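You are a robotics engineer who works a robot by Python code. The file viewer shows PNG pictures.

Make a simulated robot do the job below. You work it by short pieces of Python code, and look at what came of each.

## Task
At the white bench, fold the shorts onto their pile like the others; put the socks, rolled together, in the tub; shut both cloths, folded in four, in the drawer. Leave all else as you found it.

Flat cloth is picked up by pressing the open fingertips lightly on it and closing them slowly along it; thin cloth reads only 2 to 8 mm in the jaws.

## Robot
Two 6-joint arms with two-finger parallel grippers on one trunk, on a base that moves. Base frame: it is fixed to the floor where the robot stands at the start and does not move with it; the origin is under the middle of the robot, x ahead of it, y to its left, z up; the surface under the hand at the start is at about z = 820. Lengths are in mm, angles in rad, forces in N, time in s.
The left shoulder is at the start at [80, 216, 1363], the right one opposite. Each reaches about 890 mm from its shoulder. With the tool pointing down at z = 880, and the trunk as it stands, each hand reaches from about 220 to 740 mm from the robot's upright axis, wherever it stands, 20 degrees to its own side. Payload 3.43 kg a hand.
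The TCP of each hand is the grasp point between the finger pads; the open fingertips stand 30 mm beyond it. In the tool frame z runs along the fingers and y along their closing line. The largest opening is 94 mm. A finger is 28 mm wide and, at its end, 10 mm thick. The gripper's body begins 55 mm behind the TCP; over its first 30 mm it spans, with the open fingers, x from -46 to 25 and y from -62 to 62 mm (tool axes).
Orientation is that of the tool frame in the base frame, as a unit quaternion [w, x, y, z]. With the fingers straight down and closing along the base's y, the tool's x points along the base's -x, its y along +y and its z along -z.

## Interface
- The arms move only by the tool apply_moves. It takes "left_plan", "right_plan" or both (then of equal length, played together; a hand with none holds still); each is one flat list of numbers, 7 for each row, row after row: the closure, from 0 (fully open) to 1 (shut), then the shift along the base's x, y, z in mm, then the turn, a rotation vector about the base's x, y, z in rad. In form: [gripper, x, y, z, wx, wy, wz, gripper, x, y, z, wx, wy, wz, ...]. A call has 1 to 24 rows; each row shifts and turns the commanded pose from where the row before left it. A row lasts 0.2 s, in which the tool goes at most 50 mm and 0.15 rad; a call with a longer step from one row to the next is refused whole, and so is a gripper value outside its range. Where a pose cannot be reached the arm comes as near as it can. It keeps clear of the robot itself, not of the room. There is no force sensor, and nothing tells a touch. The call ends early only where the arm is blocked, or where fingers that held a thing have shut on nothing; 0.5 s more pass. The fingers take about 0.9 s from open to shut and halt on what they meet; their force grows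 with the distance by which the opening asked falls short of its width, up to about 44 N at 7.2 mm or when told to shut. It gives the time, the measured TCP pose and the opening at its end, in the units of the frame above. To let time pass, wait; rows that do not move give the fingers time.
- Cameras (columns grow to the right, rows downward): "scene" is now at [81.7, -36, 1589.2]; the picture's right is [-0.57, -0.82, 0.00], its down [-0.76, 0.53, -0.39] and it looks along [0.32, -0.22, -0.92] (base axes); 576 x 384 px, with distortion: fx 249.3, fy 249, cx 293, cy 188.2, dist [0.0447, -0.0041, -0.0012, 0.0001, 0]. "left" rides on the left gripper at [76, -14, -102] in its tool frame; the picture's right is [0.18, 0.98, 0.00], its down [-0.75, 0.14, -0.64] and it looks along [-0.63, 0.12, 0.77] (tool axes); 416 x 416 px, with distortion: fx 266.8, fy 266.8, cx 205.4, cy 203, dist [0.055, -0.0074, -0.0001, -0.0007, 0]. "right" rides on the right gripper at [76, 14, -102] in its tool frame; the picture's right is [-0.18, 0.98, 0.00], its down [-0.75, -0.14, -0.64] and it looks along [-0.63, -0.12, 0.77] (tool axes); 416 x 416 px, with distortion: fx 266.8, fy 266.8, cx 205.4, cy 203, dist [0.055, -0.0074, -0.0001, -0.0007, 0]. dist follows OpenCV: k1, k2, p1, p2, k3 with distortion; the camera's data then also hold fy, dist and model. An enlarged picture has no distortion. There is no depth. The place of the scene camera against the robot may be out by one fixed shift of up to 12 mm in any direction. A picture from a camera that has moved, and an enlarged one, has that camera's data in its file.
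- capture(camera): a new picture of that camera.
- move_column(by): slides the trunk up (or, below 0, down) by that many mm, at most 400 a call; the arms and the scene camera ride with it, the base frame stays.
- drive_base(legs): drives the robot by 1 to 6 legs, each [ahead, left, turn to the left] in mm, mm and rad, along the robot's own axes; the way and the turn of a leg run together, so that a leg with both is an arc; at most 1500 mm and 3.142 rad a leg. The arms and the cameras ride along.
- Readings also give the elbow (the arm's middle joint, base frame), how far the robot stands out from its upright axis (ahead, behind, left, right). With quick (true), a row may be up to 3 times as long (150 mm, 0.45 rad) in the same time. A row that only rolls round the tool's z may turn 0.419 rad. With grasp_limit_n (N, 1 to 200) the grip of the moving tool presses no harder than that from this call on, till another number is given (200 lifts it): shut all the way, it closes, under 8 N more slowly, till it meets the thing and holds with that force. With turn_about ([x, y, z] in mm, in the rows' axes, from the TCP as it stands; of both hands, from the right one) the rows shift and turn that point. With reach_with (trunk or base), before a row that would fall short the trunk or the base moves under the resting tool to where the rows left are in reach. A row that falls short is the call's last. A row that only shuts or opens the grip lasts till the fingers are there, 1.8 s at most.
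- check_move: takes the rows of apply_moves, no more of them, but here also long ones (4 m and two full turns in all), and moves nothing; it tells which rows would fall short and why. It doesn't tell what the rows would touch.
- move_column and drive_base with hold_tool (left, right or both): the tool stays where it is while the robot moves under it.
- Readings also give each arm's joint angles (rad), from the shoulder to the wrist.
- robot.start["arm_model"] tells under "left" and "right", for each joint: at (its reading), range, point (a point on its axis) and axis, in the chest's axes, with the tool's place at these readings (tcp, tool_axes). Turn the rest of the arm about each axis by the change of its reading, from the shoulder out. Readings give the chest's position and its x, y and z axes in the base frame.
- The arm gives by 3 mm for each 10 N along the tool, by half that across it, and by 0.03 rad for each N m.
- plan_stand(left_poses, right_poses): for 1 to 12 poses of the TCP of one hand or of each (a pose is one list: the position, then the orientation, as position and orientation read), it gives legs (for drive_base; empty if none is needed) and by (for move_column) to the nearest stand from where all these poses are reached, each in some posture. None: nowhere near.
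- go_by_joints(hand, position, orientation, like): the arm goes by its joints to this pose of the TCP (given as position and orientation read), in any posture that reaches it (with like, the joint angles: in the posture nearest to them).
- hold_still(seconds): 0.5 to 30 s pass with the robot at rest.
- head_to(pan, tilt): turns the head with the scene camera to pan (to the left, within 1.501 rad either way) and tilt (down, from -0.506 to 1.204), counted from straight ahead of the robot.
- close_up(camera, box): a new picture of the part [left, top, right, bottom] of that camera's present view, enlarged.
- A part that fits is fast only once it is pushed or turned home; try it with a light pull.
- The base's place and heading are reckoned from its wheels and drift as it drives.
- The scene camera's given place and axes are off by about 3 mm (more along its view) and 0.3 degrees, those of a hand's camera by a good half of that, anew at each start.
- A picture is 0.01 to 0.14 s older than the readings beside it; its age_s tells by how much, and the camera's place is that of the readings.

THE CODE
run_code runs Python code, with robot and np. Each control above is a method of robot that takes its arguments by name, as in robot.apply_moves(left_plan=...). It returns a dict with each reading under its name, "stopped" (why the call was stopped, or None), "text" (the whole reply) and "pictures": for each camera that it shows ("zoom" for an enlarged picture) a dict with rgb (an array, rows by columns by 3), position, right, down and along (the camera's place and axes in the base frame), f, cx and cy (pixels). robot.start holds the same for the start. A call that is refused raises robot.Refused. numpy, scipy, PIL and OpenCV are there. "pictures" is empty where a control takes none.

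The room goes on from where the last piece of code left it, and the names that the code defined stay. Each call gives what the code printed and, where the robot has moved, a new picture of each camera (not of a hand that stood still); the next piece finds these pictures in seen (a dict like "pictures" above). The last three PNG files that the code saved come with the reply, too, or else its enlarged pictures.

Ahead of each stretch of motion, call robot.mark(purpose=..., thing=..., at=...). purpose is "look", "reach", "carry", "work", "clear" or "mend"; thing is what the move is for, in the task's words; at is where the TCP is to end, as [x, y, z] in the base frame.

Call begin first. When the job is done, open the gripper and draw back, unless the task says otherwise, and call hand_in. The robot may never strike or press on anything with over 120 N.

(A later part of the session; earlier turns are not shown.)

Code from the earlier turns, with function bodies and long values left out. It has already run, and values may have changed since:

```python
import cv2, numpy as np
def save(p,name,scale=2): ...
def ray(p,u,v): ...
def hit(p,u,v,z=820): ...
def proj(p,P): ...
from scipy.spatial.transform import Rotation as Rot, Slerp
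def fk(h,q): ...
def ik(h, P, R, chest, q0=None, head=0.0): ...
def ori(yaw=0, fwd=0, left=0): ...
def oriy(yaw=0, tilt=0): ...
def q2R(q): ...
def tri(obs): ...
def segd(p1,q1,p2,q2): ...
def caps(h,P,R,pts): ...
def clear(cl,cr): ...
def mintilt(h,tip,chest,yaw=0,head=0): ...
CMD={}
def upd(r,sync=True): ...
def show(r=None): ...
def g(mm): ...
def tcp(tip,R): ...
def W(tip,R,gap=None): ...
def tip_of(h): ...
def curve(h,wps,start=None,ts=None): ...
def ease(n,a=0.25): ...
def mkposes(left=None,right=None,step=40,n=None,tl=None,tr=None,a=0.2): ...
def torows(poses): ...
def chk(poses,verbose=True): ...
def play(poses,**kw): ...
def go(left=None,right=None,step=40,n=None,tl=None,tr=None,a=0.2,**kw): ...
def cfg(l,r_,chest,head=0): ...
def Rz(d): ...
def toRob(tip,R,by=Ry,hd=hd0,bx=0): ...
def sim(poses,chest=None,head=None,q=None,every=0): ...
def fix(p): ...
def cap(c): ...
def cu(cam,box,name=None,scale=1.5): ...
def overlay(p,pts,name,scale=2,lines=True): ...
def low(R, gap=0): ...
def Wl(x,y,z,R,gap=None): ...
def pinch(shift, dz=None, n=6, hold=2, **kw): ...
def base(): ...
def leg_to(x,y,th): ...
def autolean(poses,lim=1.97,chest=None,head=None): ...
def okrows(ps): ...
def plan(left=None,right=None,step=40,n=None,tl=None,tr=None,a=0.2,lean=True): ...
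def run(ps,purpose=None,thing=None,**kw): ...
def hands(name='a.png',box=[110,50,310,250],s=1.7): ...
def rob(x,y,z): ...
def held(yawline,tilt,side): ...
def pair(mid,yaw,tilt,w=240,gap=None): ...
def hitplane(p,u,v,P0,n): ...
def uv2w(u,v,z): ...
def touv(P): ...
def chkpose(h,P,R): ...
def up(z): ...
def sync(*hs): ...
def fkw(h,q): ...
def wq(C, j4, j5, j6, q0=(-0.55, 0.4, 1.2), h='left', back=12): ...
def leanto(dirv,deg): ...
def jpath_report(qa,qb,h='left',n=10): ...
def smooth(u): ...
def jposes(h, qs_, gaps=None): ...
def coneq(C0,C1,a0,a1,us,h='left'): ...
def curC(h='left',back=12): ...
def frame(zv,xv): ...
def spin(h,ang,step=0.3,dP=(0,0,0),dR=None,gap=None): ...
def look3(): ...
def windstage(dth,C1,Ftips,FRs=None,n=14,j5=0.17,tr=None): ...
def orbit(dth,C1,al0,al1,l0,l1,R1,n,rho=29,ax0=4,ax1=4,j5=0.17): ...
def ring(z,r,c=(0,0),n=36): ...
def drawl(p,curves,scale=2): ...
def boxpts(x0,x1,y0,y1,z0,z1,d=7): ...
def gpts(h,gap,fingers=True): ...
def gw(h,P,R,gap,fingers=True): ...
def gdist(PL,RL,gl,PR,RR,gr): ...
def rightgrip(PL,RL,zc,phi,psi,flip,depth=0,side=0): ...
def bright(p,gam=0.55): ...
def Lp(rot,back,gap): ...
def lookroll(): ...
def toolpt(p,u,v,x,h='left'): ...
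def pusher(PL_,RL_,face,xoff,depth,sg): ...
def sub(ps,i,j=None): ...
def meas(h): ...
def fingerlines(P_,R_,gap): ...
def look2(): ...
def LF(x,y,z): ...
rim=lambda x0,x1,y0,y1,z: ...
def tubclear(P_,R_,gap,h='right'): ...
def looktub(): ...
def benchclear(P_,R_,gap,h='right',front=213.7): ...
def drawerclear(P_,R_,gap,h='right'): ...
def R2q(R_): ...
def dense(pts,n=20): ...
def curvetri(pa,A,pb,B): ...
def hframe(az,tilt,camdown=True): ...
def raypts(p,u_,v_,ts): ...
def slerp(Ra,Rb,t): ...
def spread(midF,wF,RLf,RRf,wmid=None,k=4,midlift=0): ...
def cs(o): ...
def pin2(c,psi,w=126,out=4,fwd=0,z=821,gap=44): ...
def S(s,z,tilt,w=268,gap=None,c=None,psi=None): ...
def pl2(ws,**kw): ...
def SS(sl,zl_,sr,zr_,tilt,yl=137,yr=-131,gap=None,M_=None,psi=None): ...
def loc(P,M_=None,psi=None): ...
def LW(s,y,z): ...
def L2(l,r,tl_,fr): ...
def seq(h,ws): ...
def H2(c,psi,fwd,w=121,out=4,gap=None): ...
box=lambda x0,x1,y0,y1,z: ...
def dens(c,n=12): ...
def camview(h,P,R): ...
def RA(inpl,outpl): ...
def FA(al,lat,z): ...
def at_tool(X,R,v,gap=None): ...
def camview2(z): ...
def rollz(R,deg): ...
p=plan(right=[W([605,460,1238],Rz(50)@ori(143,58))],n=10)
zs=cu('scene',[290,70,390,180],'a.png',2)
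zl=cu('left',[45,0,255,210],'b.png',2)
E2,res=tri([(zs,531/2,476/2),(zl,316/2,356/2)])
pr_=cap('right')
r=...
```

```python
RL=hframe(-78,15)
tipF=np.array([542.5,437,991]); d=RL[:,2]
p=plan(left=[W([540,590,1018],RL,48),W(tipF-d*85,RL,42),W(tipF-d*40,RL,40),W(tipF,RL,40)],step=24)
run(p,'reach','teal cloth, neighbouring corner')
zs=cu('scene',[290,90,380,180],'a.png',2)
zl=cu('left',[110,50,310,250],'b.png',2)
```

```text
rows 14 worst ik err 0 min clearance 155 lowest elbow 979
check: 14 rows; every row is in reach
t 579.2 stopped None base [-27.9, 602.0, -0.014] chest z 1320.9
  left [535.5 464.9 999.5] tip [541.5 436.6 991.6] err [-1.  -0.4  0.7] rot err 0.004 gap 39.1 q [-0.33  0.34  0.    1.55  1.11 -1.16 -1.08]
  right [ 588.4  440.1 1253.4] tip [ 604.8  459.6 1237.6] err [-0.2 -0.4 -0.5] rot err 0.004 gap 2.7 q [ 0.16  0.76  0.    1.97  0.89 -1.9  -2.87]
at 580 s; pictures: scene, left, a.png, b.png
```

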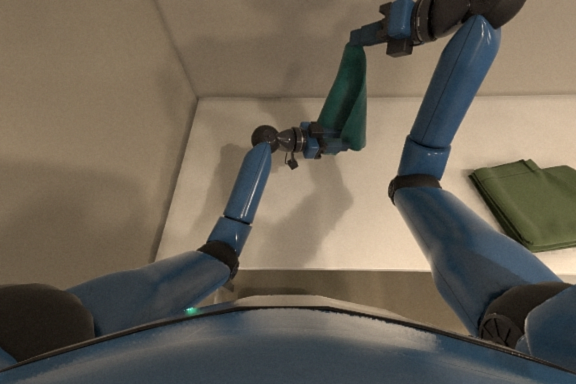

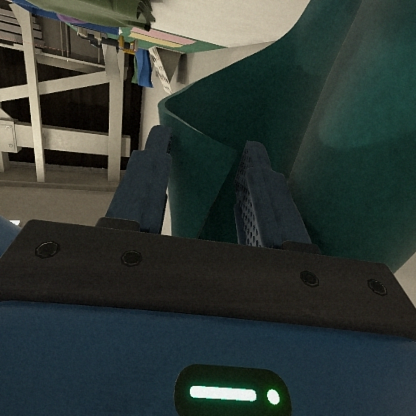

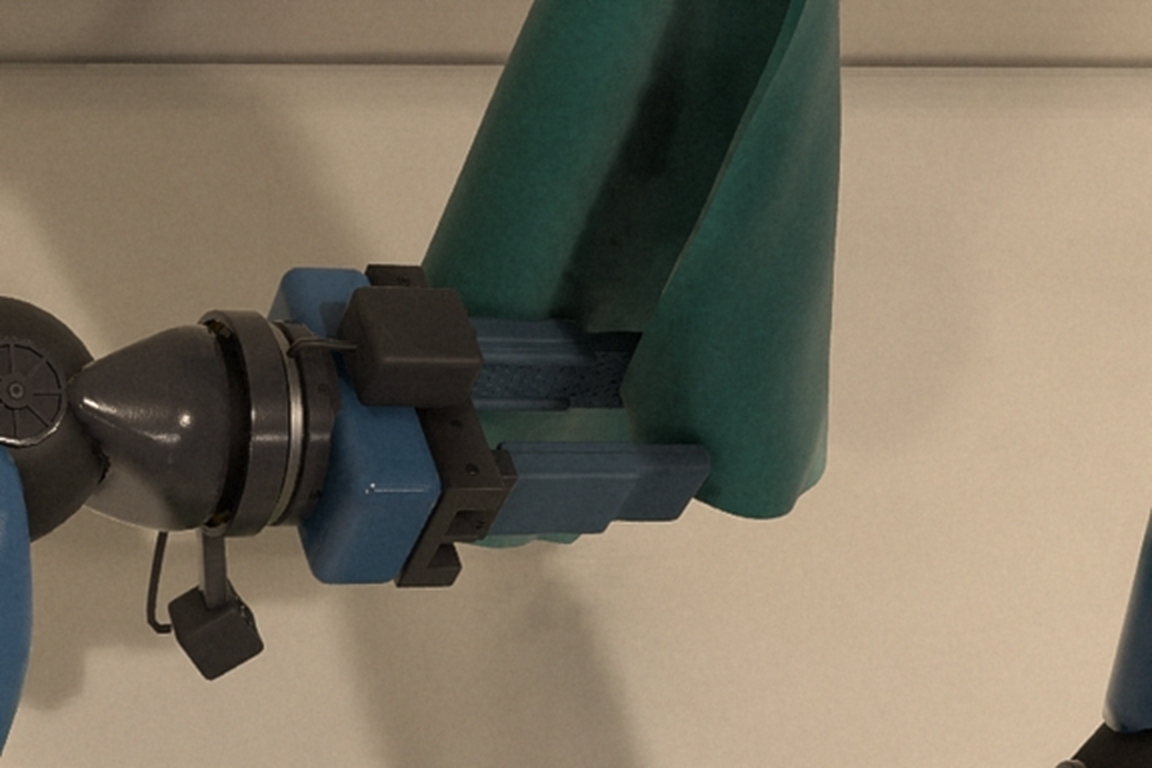

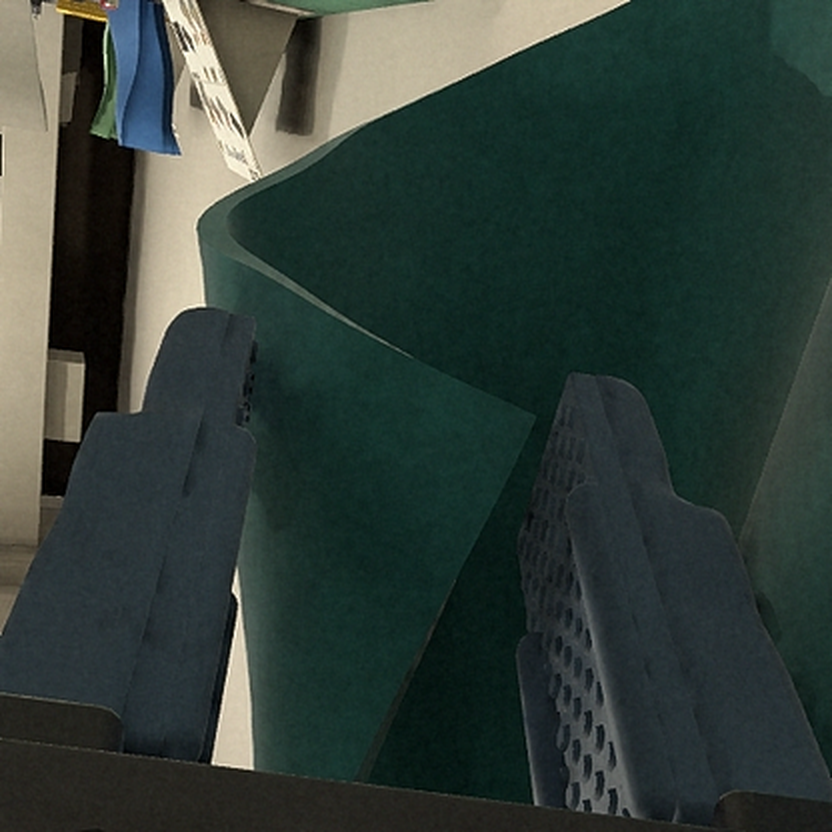

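```python
P,R=meas('left'); T=lambda X:(R.T@(np.array(X)-P)).round(1)
E2,res=tri([(zs,620/2,395/2),(zl,537/2,417/2)]); print(E2.round(1),res,T(E2))
for X,r in curvetri(zl,np.array([(480,390),(415,358),(340,315),(270,272),(232,245)])/2,zs,np.array([(620,395),(627,420),(637,445),(665,478),(697,498),(735,514),(770,519),(795,505),(824,475)])/2): print(T(X),round(r[0],1))
print('side')
for X,r in curvetri(zl,np.array([(505,480),(465,560),(425,645),(385,730)])/2,zs,np.array([(620,395),(640,340),(665,285),(700,210),(740,120),(790,10)])/2): print(T(X),round(r[0],1))
```

```text
[557.2 444.7 984.7] [0.984643027039766, 0.9846430270398265] [ 7.8 17.  27.3]
[10.6  8.  28. ] 0.0
[12.6 -1.  29.7] 0.1
[ 14.1 -11.   34.9] 0.2
[ 14.4 -21.1  44.1] 0.0
[ 13.9 -27.1  52.2] 0.1
side
[ 1.2 13.3 22.7] 0.1
[-10.   10.4  19. ] 0.1
[-21.8   7.   14.5] 0.1
[-35.2   4.   10.4] 0.0
at 580 s; pictures: none, as the robot has not moved
```

```python
P,R=CMD['left']; t0=tip_of('left')
RL=hframe(-74,15)
p=plan(left=[W(t0+R@np.array([0,-6,9.]),slerp(R,RL,0.6),46),W(t0+R@np.array([0,-26,10.]),RL,46)],n=6)
run(p)
zs=cu('scene',[290,90,380,180],'a.png',2)
zl=cu('left',[110,50,310,250],'b.png',2)
```

```text
rows 6 worst ik err 0 min clearance 123 lowest elbow 980
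check: 6 rows; every row is in reach
t 581.8 stopped None base [-27.9, 602.0, -0.014] chest z 1320.9
  left [510.1 450.4 997.2] tip [518.  422.6 989.3] err [-1.   0.4  1. ] rot err 0.005 gap 46.2 q [-0.4   0.26  0.    1.66  1.02 -1.06 -0.99]
  right [ 588.3  440.1 1253.5] tip [ 604.7  459.6 1237.7] err [-0.3 -0.4 -0.4] rot err 0.004 gap 2.7 q [ 0.16  0.76  0.    1.97  0.89 -1.9  -2.87]
at 583 s; pictures: scene, left, a.png, b.png
```

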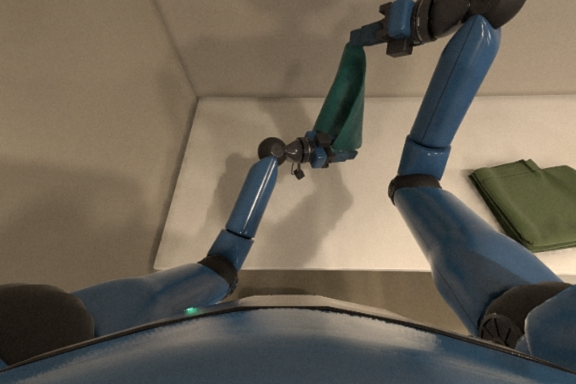

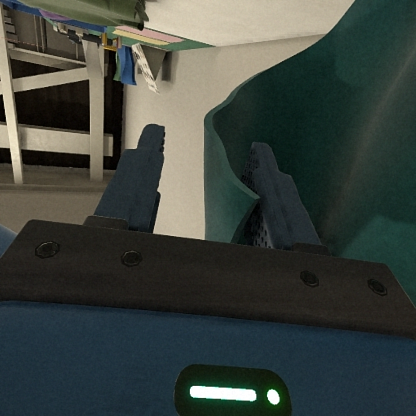

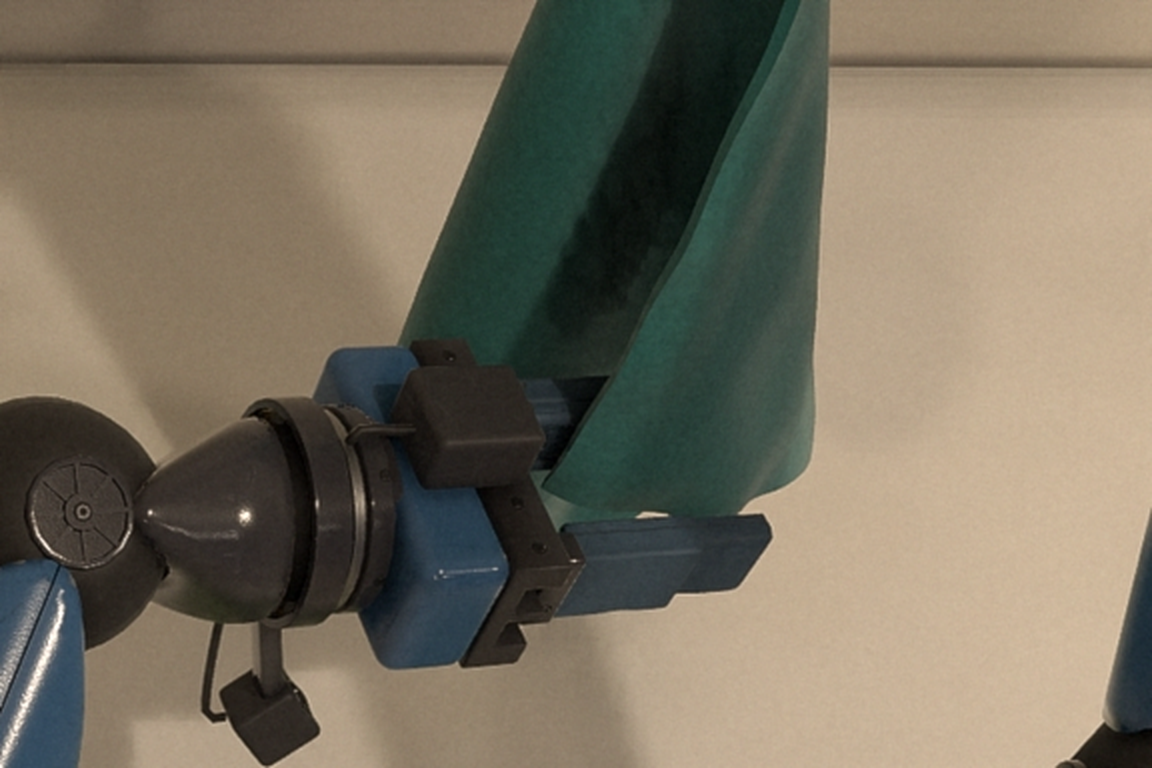

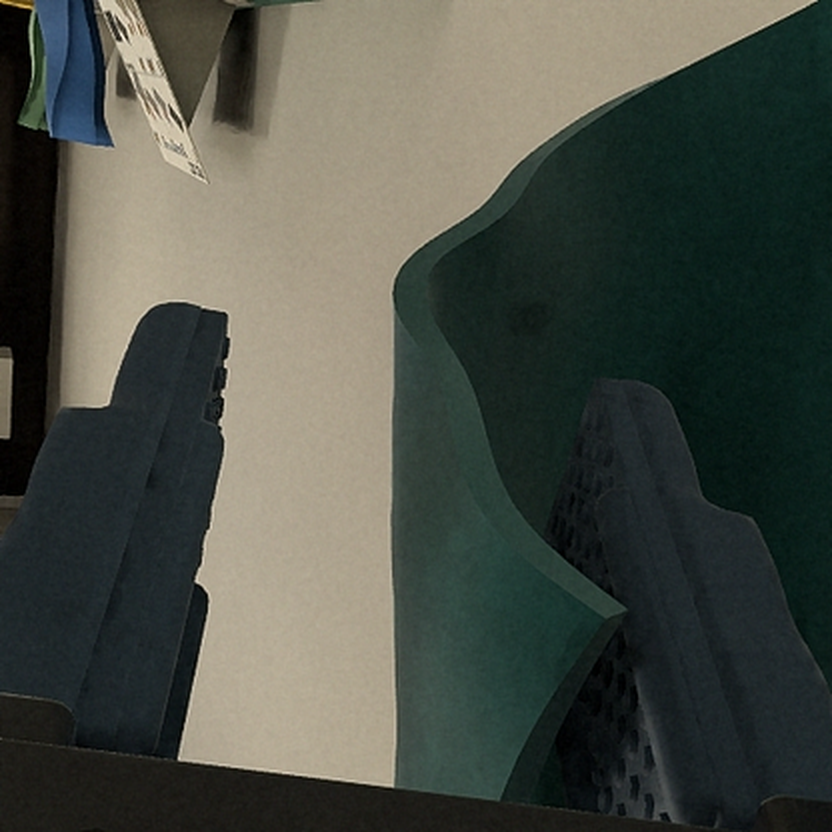

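```python
P,R=meas('left'); T=lambda X:(R.T@(np.array(X)-P)).round(1)
E2,res=tri([(zs,545/2,487/2),(zl,618/2,614/2)]); print(E2.round(1),res,T(E2))
for X,r in curvetri(zl,np.array([(570,582),(510,530),(475,460),(455,395),(420,335)])/2,zs,np.array([(545,487),(570,500),(610,510),(660,512),(720,514),(760,495),(790,485),(810,462)])/2): print(T(X),round(r[0],1))
```

```text
[519.  476.7 987.2] [2.4942270305092658, 2.4942270305091885] [ 15.7  15.8 -19.4]
[ 16.   13.1 -18. ] 0.0
[ 16.3   7.7 -11.5] 0.1
[17.3  4.4 -0.6] 0.1
[18.1  2.6 11.5] 0.0
[16.7 -0.8 28.5] 0.1
at 583 s; pictures: none, as the robot has not moved
```

```python
P,R=CMD['left']
ps={'left':[(P+R@np.array(v,float),R,g(gg)) for v,gg in(((1,3,-5),44),((4,7,-15),40),((6,9,-23),34))]}
play(ps); show()
zs=cu('scene',[290,90,380,180],'a.png',2)
zl=cu('left',[110,50,310,250],'b.png',2)
```

```text
t 585.9 stopped None base [-27.9, 602.0, -0.014] chest z 1320.9
  left [511.8 475.6 996.8] tip [519.9 447.8 988.9] err [-1.4  0.3  0.5] rot err 0.006 gap 34.0 q [-0.34  0.23  0.    1.69  1.04 -1.1  -1.  ]
  right [ 588.3  440.1 1253.4] tip [ 604.7  459.6 1237.6] err [-0.3 -0.4 -0.5] rot err 0.004 gap 2.7 q [ 0.16  0.76  0.    1.97  0.89 -1.9  -2.87]
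at 587 s; pictures: scene, left, a.png, b.png
```

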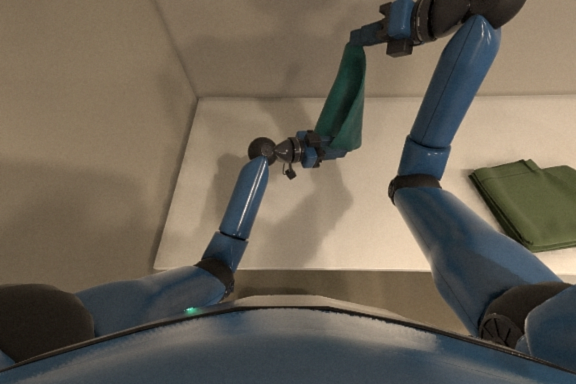

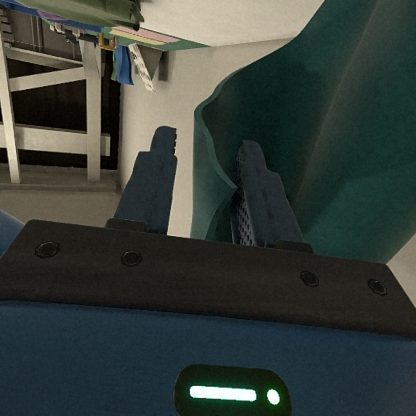

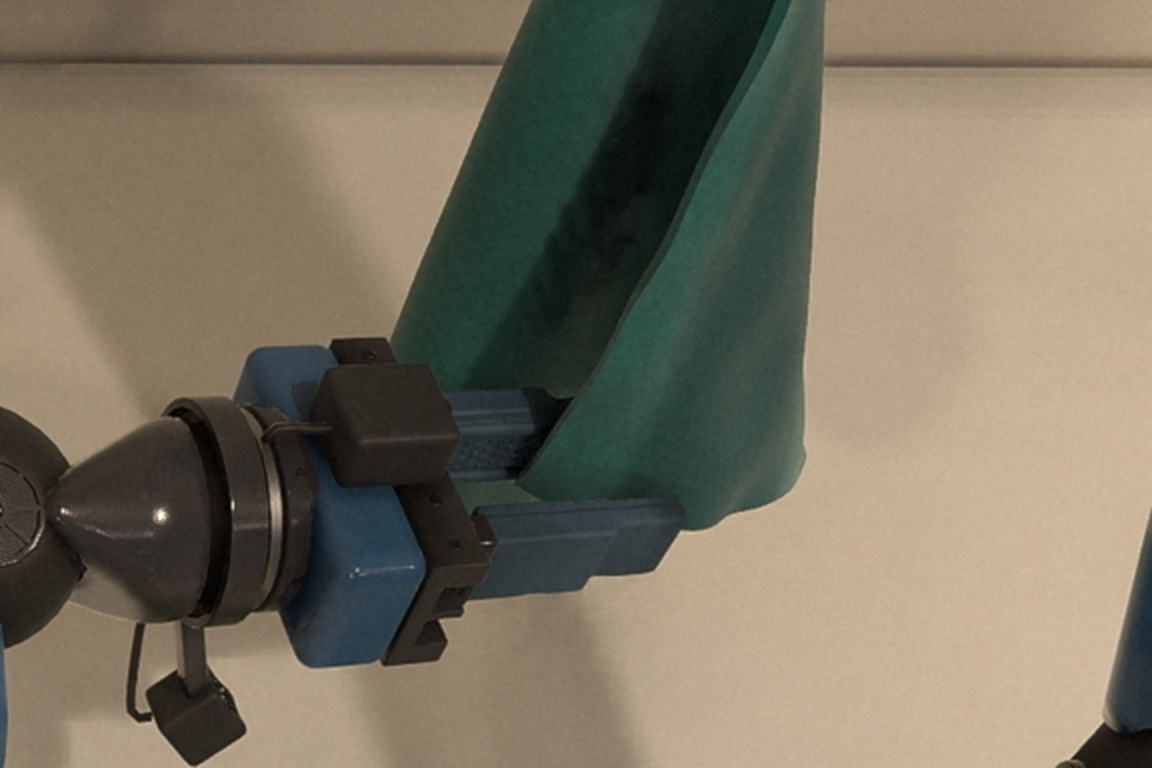

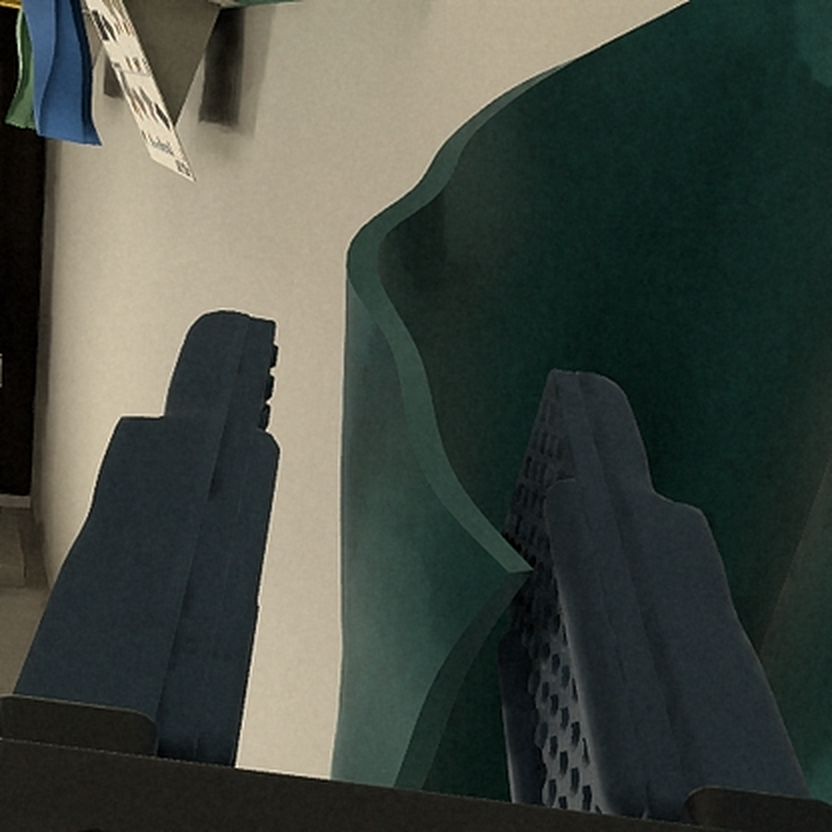

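```python
P,R=meas('left'); T=lambda X:(R.T@(np.array(X)-P)).round(1)
E2,res=tri([(zs,519/2,483/2),(zl,522/2,571/2)]); print(E2.round(1),res,T(E2))
pinch({'left':R@np.array([0,0,-5.])},n=4,hold=2); show()
zs=cu('scene',[290,90,380,180],'a.png',2)
zl=cu('left',[130,80,290,240],'b.png',2)
```

```text
[518.5 485.4 990. ] [2.2877693750859525, 2.28776937508609] [ 8.5  9.2 -5.5]
t 588.7 stopped None base [-27.9, 602.0, -0.014] chest z 1320.9
  left [510.6 480.  998.6] tip [518.7 452.2 990.7] err [-1.2  0.   0.9] rot err 0.008 gap 6.3 q [-0.33  0.22  0.    1.7   1.04 -1.11 -1.  ]
  right [ 588.4  440.1 1253.4] tip [ 604.8  459.6 1237.6] err [-0.2 -0.4 -0.5] rot err 0.004 gap 2.7 q [ 0.16  0.76  0.    1.97  0.89 -1.9  -2.87]
at 589 s; pictures: scene, left, a.png, b.png
```

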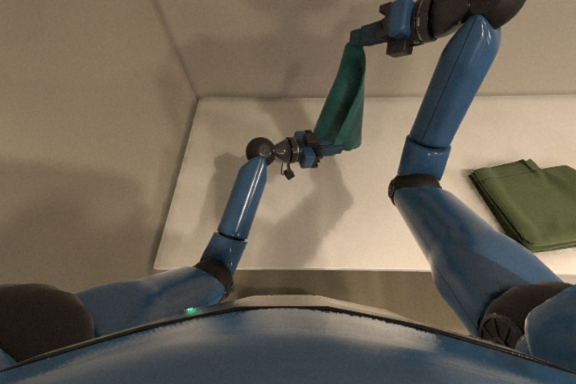

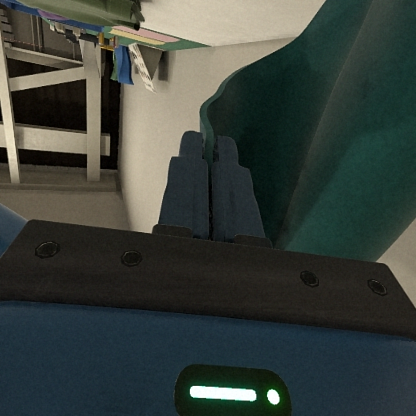

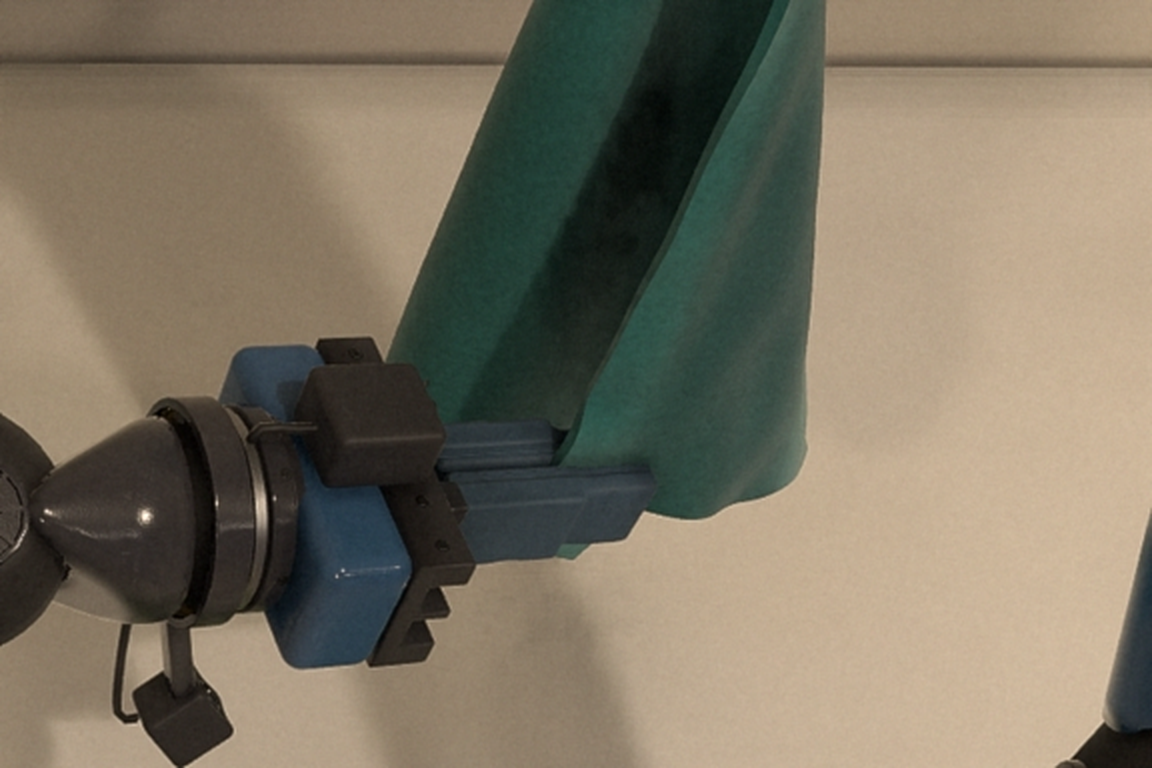

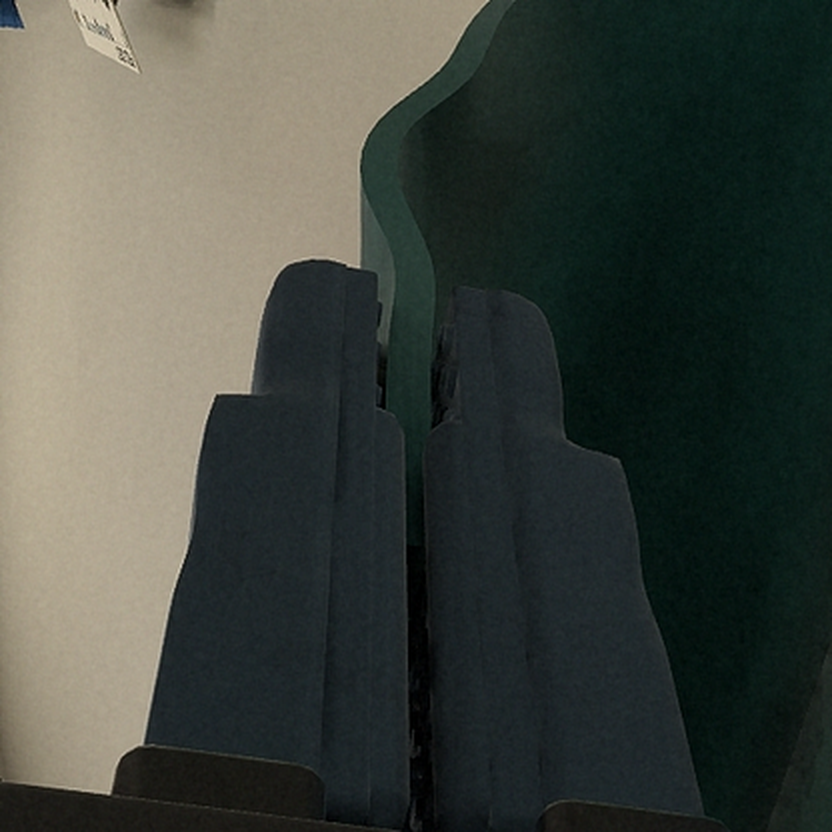

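```python
OFF={'left':np.array([9,0,-7.]),'right':np.array([7,0,10.])}
RY=lambda d:Rot.from_rotvec([0,np.radians(d),0]).as_matrix()
def corner(h): return CMD[h][0]+CMD[h][1]@OFF[h]
def WC(h,X,R,gap=None): return (np.array(X,float)-R@OFF[h],R,gap)
def heldT(psi,tilt,h,rin=28): return held(psi,tilt,h)@(RY(rin) if h=='right' else np.eye(3))
def pairC(mid,psi,tilt,w,gap=None,rin=28):
    d=Rz(psi)@np.array([0,w/2,0]); return WC('left',np.array(mid)+d,heldT(psi,tilt,'left'),gap),WC('right',np.array(mid)-d,heldT(psi,tilt,'right',rin),gap)
print(corner('left').round(),corner('right').round(),np.linalg.norm(corner('left')-corner('right')))
def spreadC(midF,psi,tilt,wF,wmid,k=4,midlift=0):
    tl,tr=corner('left'),corner('right'); m0=(tl+tr)/2; d0=tl-tr; w0=np.linalg.norm(d0); d0/=w0
    d1=Rz(psi)@np.array([0,1.,0]); ang=np.arccos(d0@d1); wl=[];wr=[]
    for i in range(1,k+1):
        t=i/k; d=(np.sin((1-t)*ang)*d0+np.sin(t*ang)*d1)/np.sin(ang)
        w=wF if i==k else wmid
        m=m0+(np.array(midF)-m0)*t+up(midlift*np.sin(np.pi*t))
        wl.append(WC('left',m+d*w/2,slerp(CMD['left'][1],heldT(psi,tilt,'left'),t))); wr.append(WC('right',m-d*w/2,slerp(CMD['right'][1],heldT(psi,tilt,'right'),t)))
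    return wl,wr
wl,wr=spreadC([545,600,1165],12,54,280,266,midlift=12)
p=plan(left=wl,right=wr,step=32)
sim(p,every=3); chk(p)
print([round(np.linalg.norm((a[0]+a[1]@OFF['left'])-(b[0]+b[1]@OFF['right']))) for a,b in zip(p['left'],p['right'])])
```

```text
[509. 489. 991.] [ 599.  447. 1253.] 280.71028628784927
0 [0.0, 0.0] 147 [-0.33  0.23  1.7   1.05 -1.12 -1.  ] [ 0.17  0.76  1.98  0.89 -1.9  -2.86]
3 [0.0, 0.0] 157 [-0.31  0.21  1.86  0.85 -1.22 -0.91] [ 0.15  0.71  2.06  0.78 -1.85 -2.73]
6 [0.0, 0.0] 175 [-0.28  0.21  2.07  0.58 -1.43 -0.84] [ 0.08  0.65  2.18  0.54 -1.79 -2.51]
9 [0.0, 0.0] 182 [-0.27  0.25  2.22  0.34 -1.64 -0.87] [-0.02  0.58  2.26  0.26 -1.75 -2.3 ]
12 [0.0, 0.0] 161 [-0.3   0.31  2.3   0.07 -1.8  -0.98] [-0.15  0.53  2.28 -0.07 -1.71 -2.08]
15 [0.0, 0.0] 131 [-0.33  0.36  2.34 -0.21 -1.88 -1.16] [-0.3   0.49  2.24 -0.38 -1.69 -1.83]
18 [0.0, 0.0] 82 [-0.36  0.4   2.35 -0.44 -1.87 -1.32] [-0.4   0.48  2.17 -0.61 -1.71 -1.59]
20 [0.0, 0.0] 74 [-0.37  0.4   2.35 -0.49 -1.86 -1.35] [-0.41  0.48  2.15 -0.65 -1.72 -1.55]
rows 21 worst ik err 0 min clearance 74 lowest elbow 974
check: 21 rows; every row is in reach
[280, 278, 275, 271, 268, 266, 265, 265, 265, 266, 266, 266, 265, 265, 267, 269, 272, 275, 278, 279, 280]
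at 589 s; pictures: scene
```

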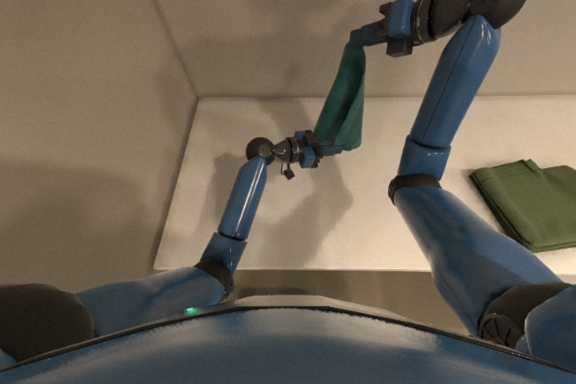

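```python
run(p,'work','teal cloth, spreading')
zs=cu('scene',[200,20,380,170],'a.png',2)
pl_=cap('left'); pr_=cap('right'); save(pl_,'b.png',2); save(pr_,'c.png',2)
```

```text
rows 21 worst ik err 0 min clearance 74 lowest elbow 974
check: 21 rows; every row is in reach
t 594.6 stopped None base [-27.9, 602.0, -0.014] chest z 1320.9
  left [ 522.3  729.1 1160.7] tip [ 546.   734.2 1143. ] err [-1.  -0.2 -0.2] rot err 0.005 gap 6.3 q [-0.36  0.4   0.    2.35 -0.49 -1.87 -1.35]
  right [ 566.6  472.2 1168.6] tip [ 590.4  462.9 1152.9] err [-0.9 -0.6  0.3] rot err 0.006 gap 2.5 q [-0.42  0.48  0.    2.15 -0.65 -1.73 -1.55]
at 595 s; pictures: scene, right, left, a.png, b.png, c.png
```

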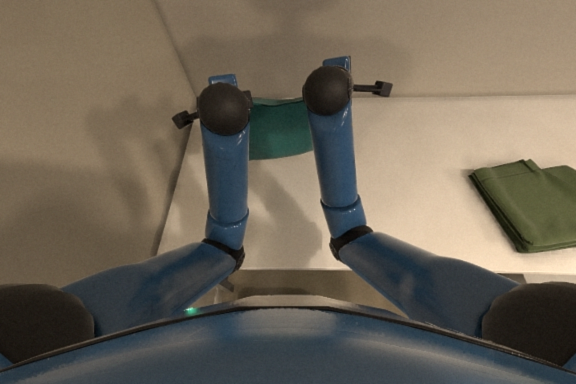

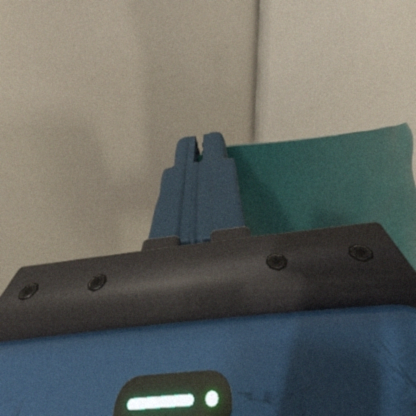

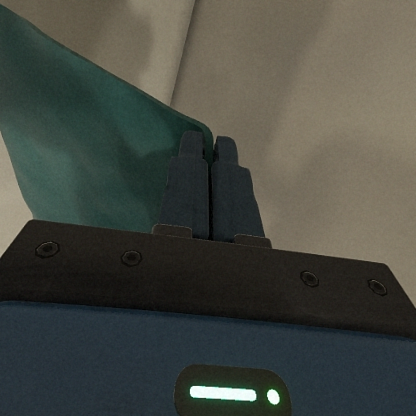

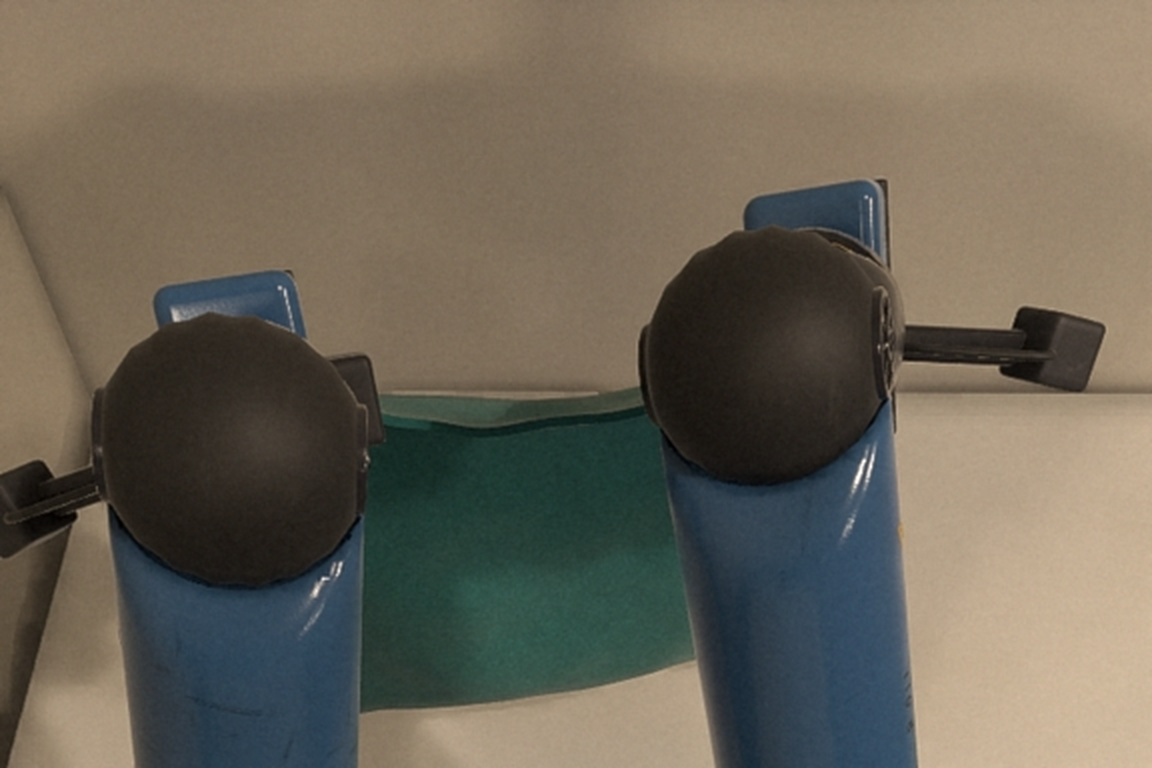

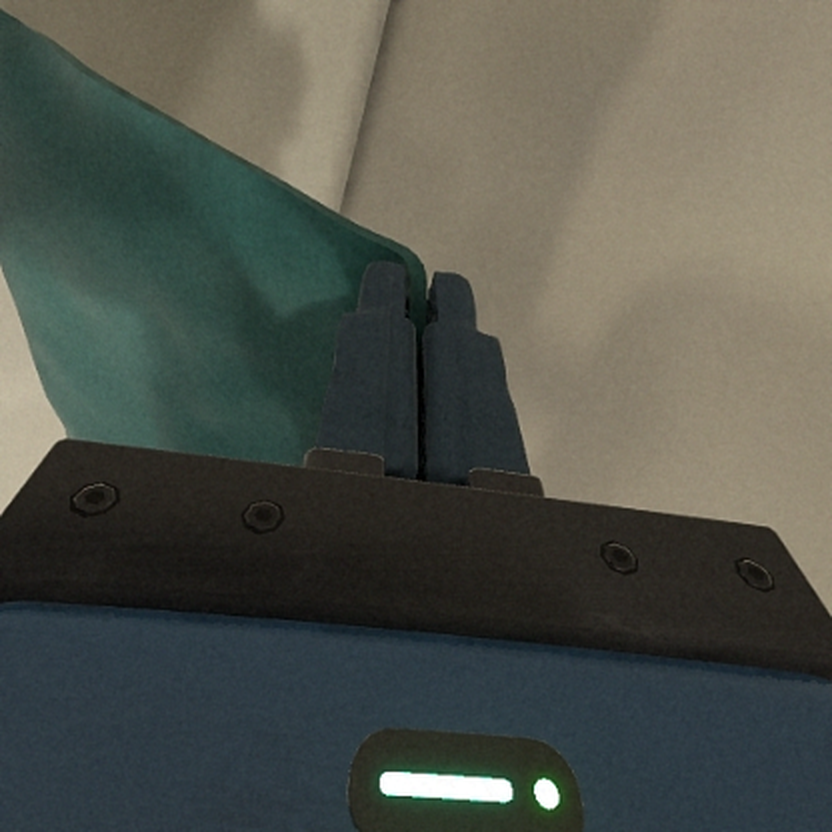

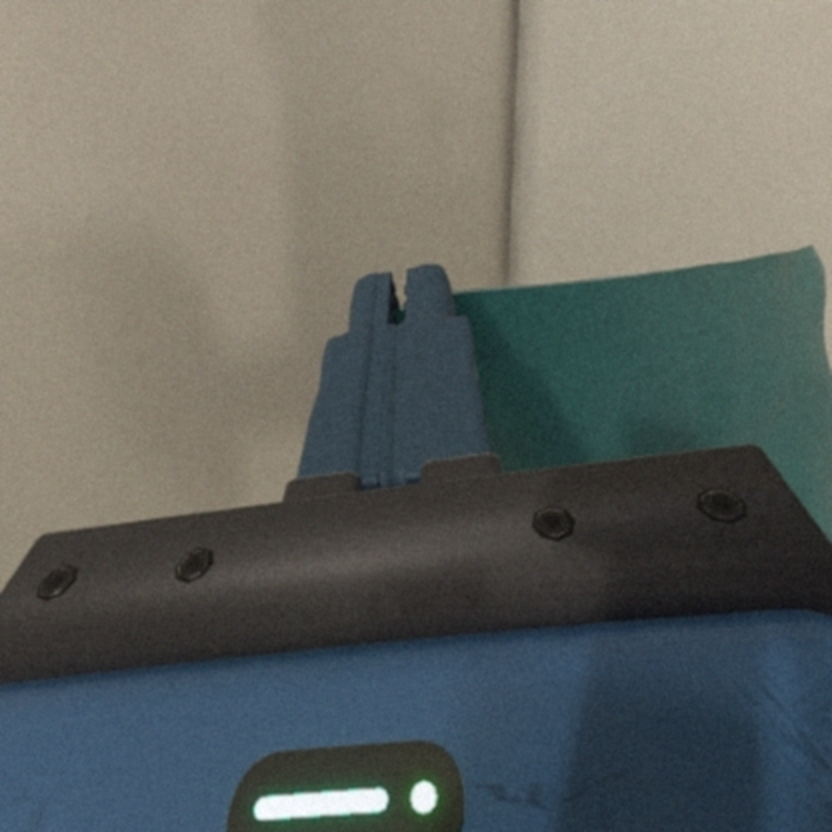

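```python
cP=np.array([562,640,0.]); psi1=32
def SC(s,z,tilt,w=289,gap=None): return pairC(cP+Rz(psi1)@np.array([s,0,0.])+up(z),psi1,tilt,w,gap)
ws=[SC(-72,1146,61,286),SC(-94,1112,62),SC(-52,1068,54),SC(12,1022,44),SC(68,990,40)]
p=pl2(ws,step=22); sim(p,every=3); chk(p)
print([round(np.linalg.norm((a[0]+a[1]@OFF['left'])-(b[0]+b[1]@OFF['right']))) for a,b in zip(p['left'],p['right'])])
print(max(gw('left',a[0],a[1],4)[:,1].max() for a in p['left']))
p2=pl2(ws+[SC(0,955,46),SC(-55,900,54),SC(-84,856,60)],step=30); chk(p2); sim(p2)
```

```text
0 [0.0, 0.0] 73 [-0.37  0.4   2.35 -0.5  -1.86 -1.34] [-0.41  0.47  2.16 -0.64 -1.72 -1.55]
3 [0.0, 0.0] 67 [-0.48  0.34  2.42 -0.7  -1.87 -1.28] [-0.4   0.43  2.19 -0.53 -1.65 -1.58]
6 [0.0, 0.0] 75 [-0.66  0.25  2.43 -1.01 -1.88 -1.13] [-0.32  0.33  2.26 -0.3  -1.5  -1.66]
9 [0.0, 0.0] 79 [-0.74  0.11  2.4  -1.06 -1.85 -0.94] [-0.28  0.18  2.28 -0.24 -1.36 -1.67]
12 [0.0, 0.0] 80 [-0.54  0.12  2.3  -0.81 -1.81 -0.92] [-0.33  0.28  2.04 -0.3  -1.36 -1.66]
15 [0.0, 0.0] 80 [-0.36  0.18  2.16 -0.6  -1.77 -0.94] [-0.37  0.42  1.75 -0.35 -1.36 -1.65]
18 [0.0, 0.0] 80 [-0.25  0.23  2.01 -0.5  -1.69 -0.96] [-0.39  0.53  1.5  -0.38 -1.28 -1.61]
20 [0.0, 0.0] 80 [-0.23  0.24  1.98 -0.48 -1.68 -0.96] [-0.39  0.56  1.44 -0.39 -1.27 -1.6 ]
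rows 21 worst ik err 0 min clearance 67 lowest elbow 965
check: 21 rows; every row is in reach
[279, 277, 274, 273, 274, 278, 283, 288, 289, 289, 289, 289, 289, 289, 289, 289, 289, 289, 289, 289, 289]
852.6245085827456
check: 24 rows; every row is in reach
rows 24 worst ik err 0 min clearance 67 lowest elbow 957
at 598 s; pictures: scene
```

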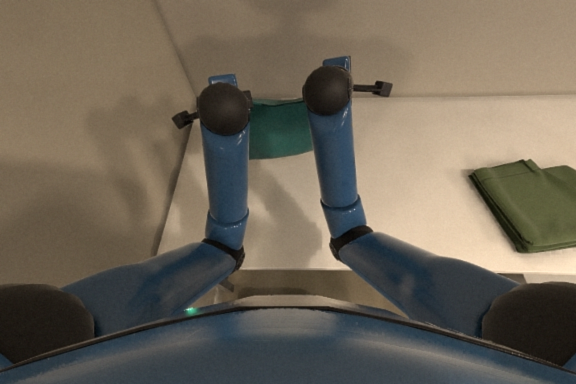

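```python
zs=cu('scene',[235,85,330,170],'a.png',2)
pl_=cap('left'); pr_=cap('right'); save(pl_,'b.png',2)
```

```text
at 601 s; pictures: a.png, b.png
```

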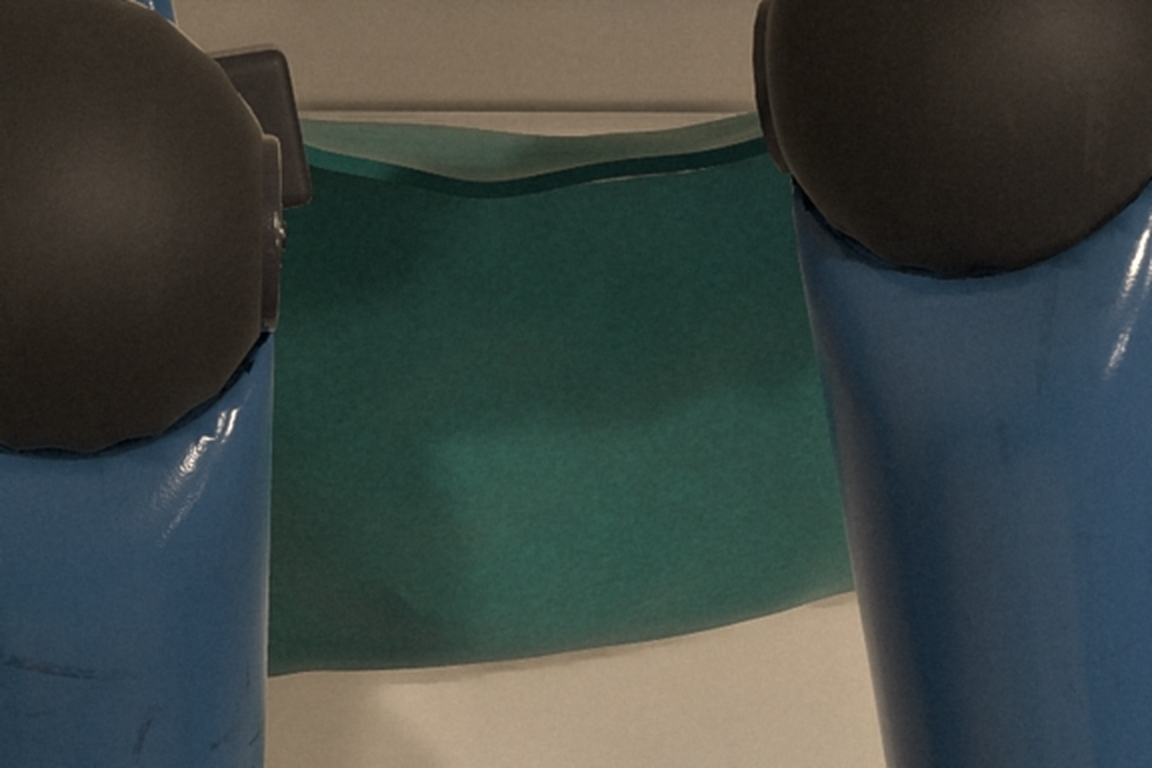

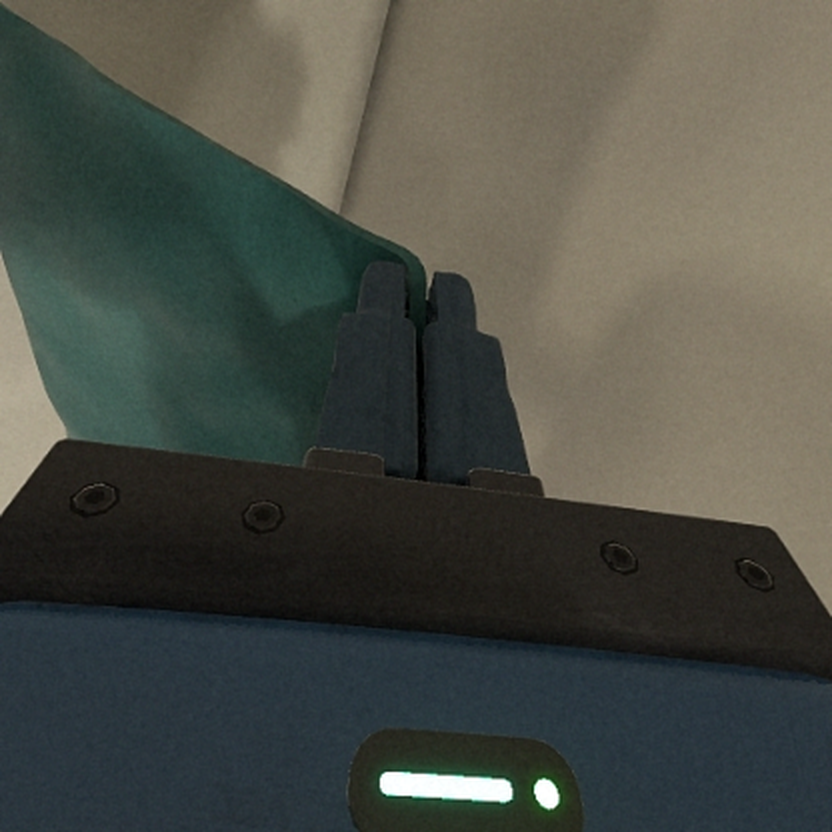

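```python
cs(curvetri(pl_,np.array([(2,262),(20,320),(45,392),(65,430)])/2,zs,np.array([(268,676),(400,667),(520,657),(640,641),(750,619),(853,592)])/2))
o,r=ray(pr_,812/2,247/2); print([(o+r*(z-o[2])/r[2]).round() for z in(870,880,890)],corner('right').round())
```

```text
[567. 635. 874.] 0.3
[576. 596. 870.] 0.2
[587. 542. 874.] 0.1
[591. 515. 884.] 3.0
[array([614., 474., 870.]), array([610., 473., 880.]), array([605., 472., 890.])] [ 574.  463. 1165.]
at 601 s; pictures: none, as the robot has not moved
```

```python
run(p,'work','teal cloth, first fold')
zs=cu('scene',[200,70,380,220],'a.png',2)
```

```text
rows 21 worst ik err 0 min clearance 67 lowest elbow 965
check: 21 rows; every row is in reach
t 605.1 stopped None base [-28.0, 602.0, -0.014] chest z 1320.9
  left [551.  793.6 984.4] tip [567.4 803.9 961.5] err [-0.7  0.3 -0.2] rot err 0.004 gap 6.3 q [-0.22  0.24  0.    1.98 -0.49 -1.68 -0.96]
  right [686.5 560.2 994.7] tip [708.5 557.3 974.5] err [-1.  -0.6  0.5] rot err 0.005 gap 2.5 q [-0.39  0.56  0.    1.45 -0.39 -1.26 -1.6 ]
at 605 s; pictures: scene, right, left, a.png
```

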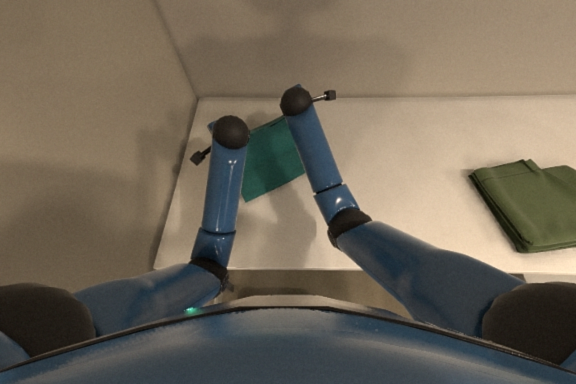

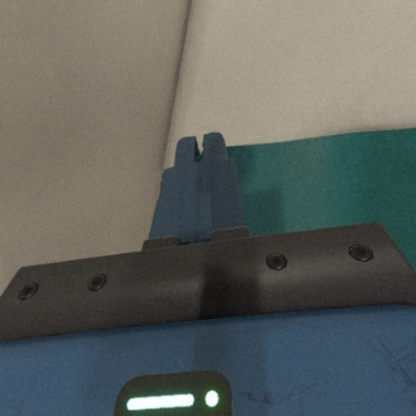

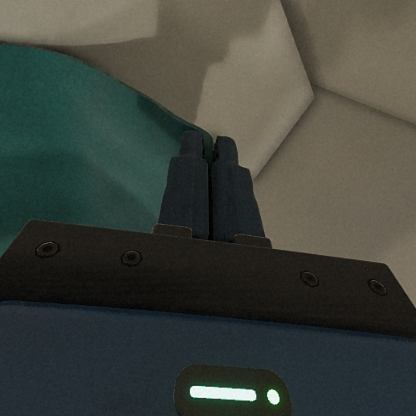

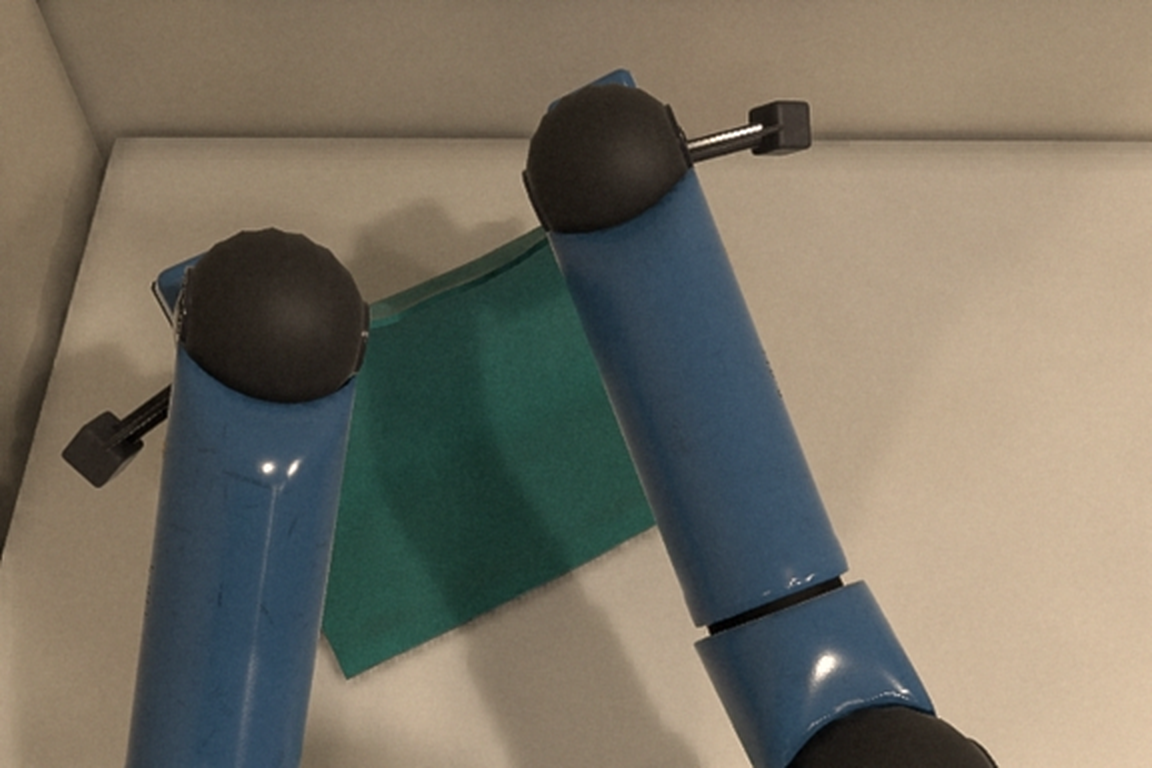

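```python
B=hit(zs,348/2,679/2,823); Q=hit(zs,654/2,524/2,823); d=(B-Q)/np.linalg.norm(B-Q)
psiM=np.degrees(np.arctan2(-d[0],d[1])); M=B-d*148.5; M[2]=0
print(B.round(1),Q.round(1),psiM,loc(corner('left')),loc(corner('right')),loc(hit(zs,322/2,632/2,823)),loc(hit(zs,500/2,602/2,823)))
def SM(s,z,tilt,yl=145,yr=-145,gap=None,sr=None,zr=None,rin=28):
    return (WC('left',LW(s,yl,z),heldT(psiM,tilt,'left'),gap),WC('right',LW(s if sr is None else sr,yr,z if zr is None else zr),heldT(psiM,tilt,'right',rin),gap))
y0=(loc(corner('left'))[1]+loc(corner('right'))[1])/2
ws=[SM(100,984,44,145+y0*0.5,-145+y0*0.5),SM(56,950,51),SM(26,905,57),SM(12,870,60)]
p=pl2(ws,step=20)
run(p,'work','teal cloth, first fold')
zs=cu('scene',[205,110,345,220],'a.png',2)
zl=cu('left',[100,60,290,250],'b.png',2)
zr=cu('right',[100,40,360,300],'c.png',2)
```

```text
[425.8 739.9 823. ] [538.8 542.1 823. ] 29.747939419120907 [130.9 141.3 990. ] [ 142.3 -147.5  990. ] [ 39.1 148.3 823. ] [  0.   39.3 823. ]
rows 12 worst ik err 0 min clearance 80 lowest elbow 957
check: 12 rows; every row is in reach
t 608.7 stopped None base [-27.9, 602.0, -0.014] chest z 1320.9
  left [446.5 737.8 866.5] tip [469.  750.6 851.4] err [-1.2 -0.2  0. ] rot err 0.005 gap 6.3 q [-0.59 -0.18  0.    1.9  -0.95 -1.28 -0.37]
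  right [571.5 497.4 873.3] tip [598.4 496.6 860. ] err [-0.8 -0.7  0.5] rot err 0.004 gap 2.5 q [-0.35  0.01  0.    1.69 -0.52 -0.69 -1.26]
at 610 s; pictures: scene, right, left, a.png, b.png, c.png
```

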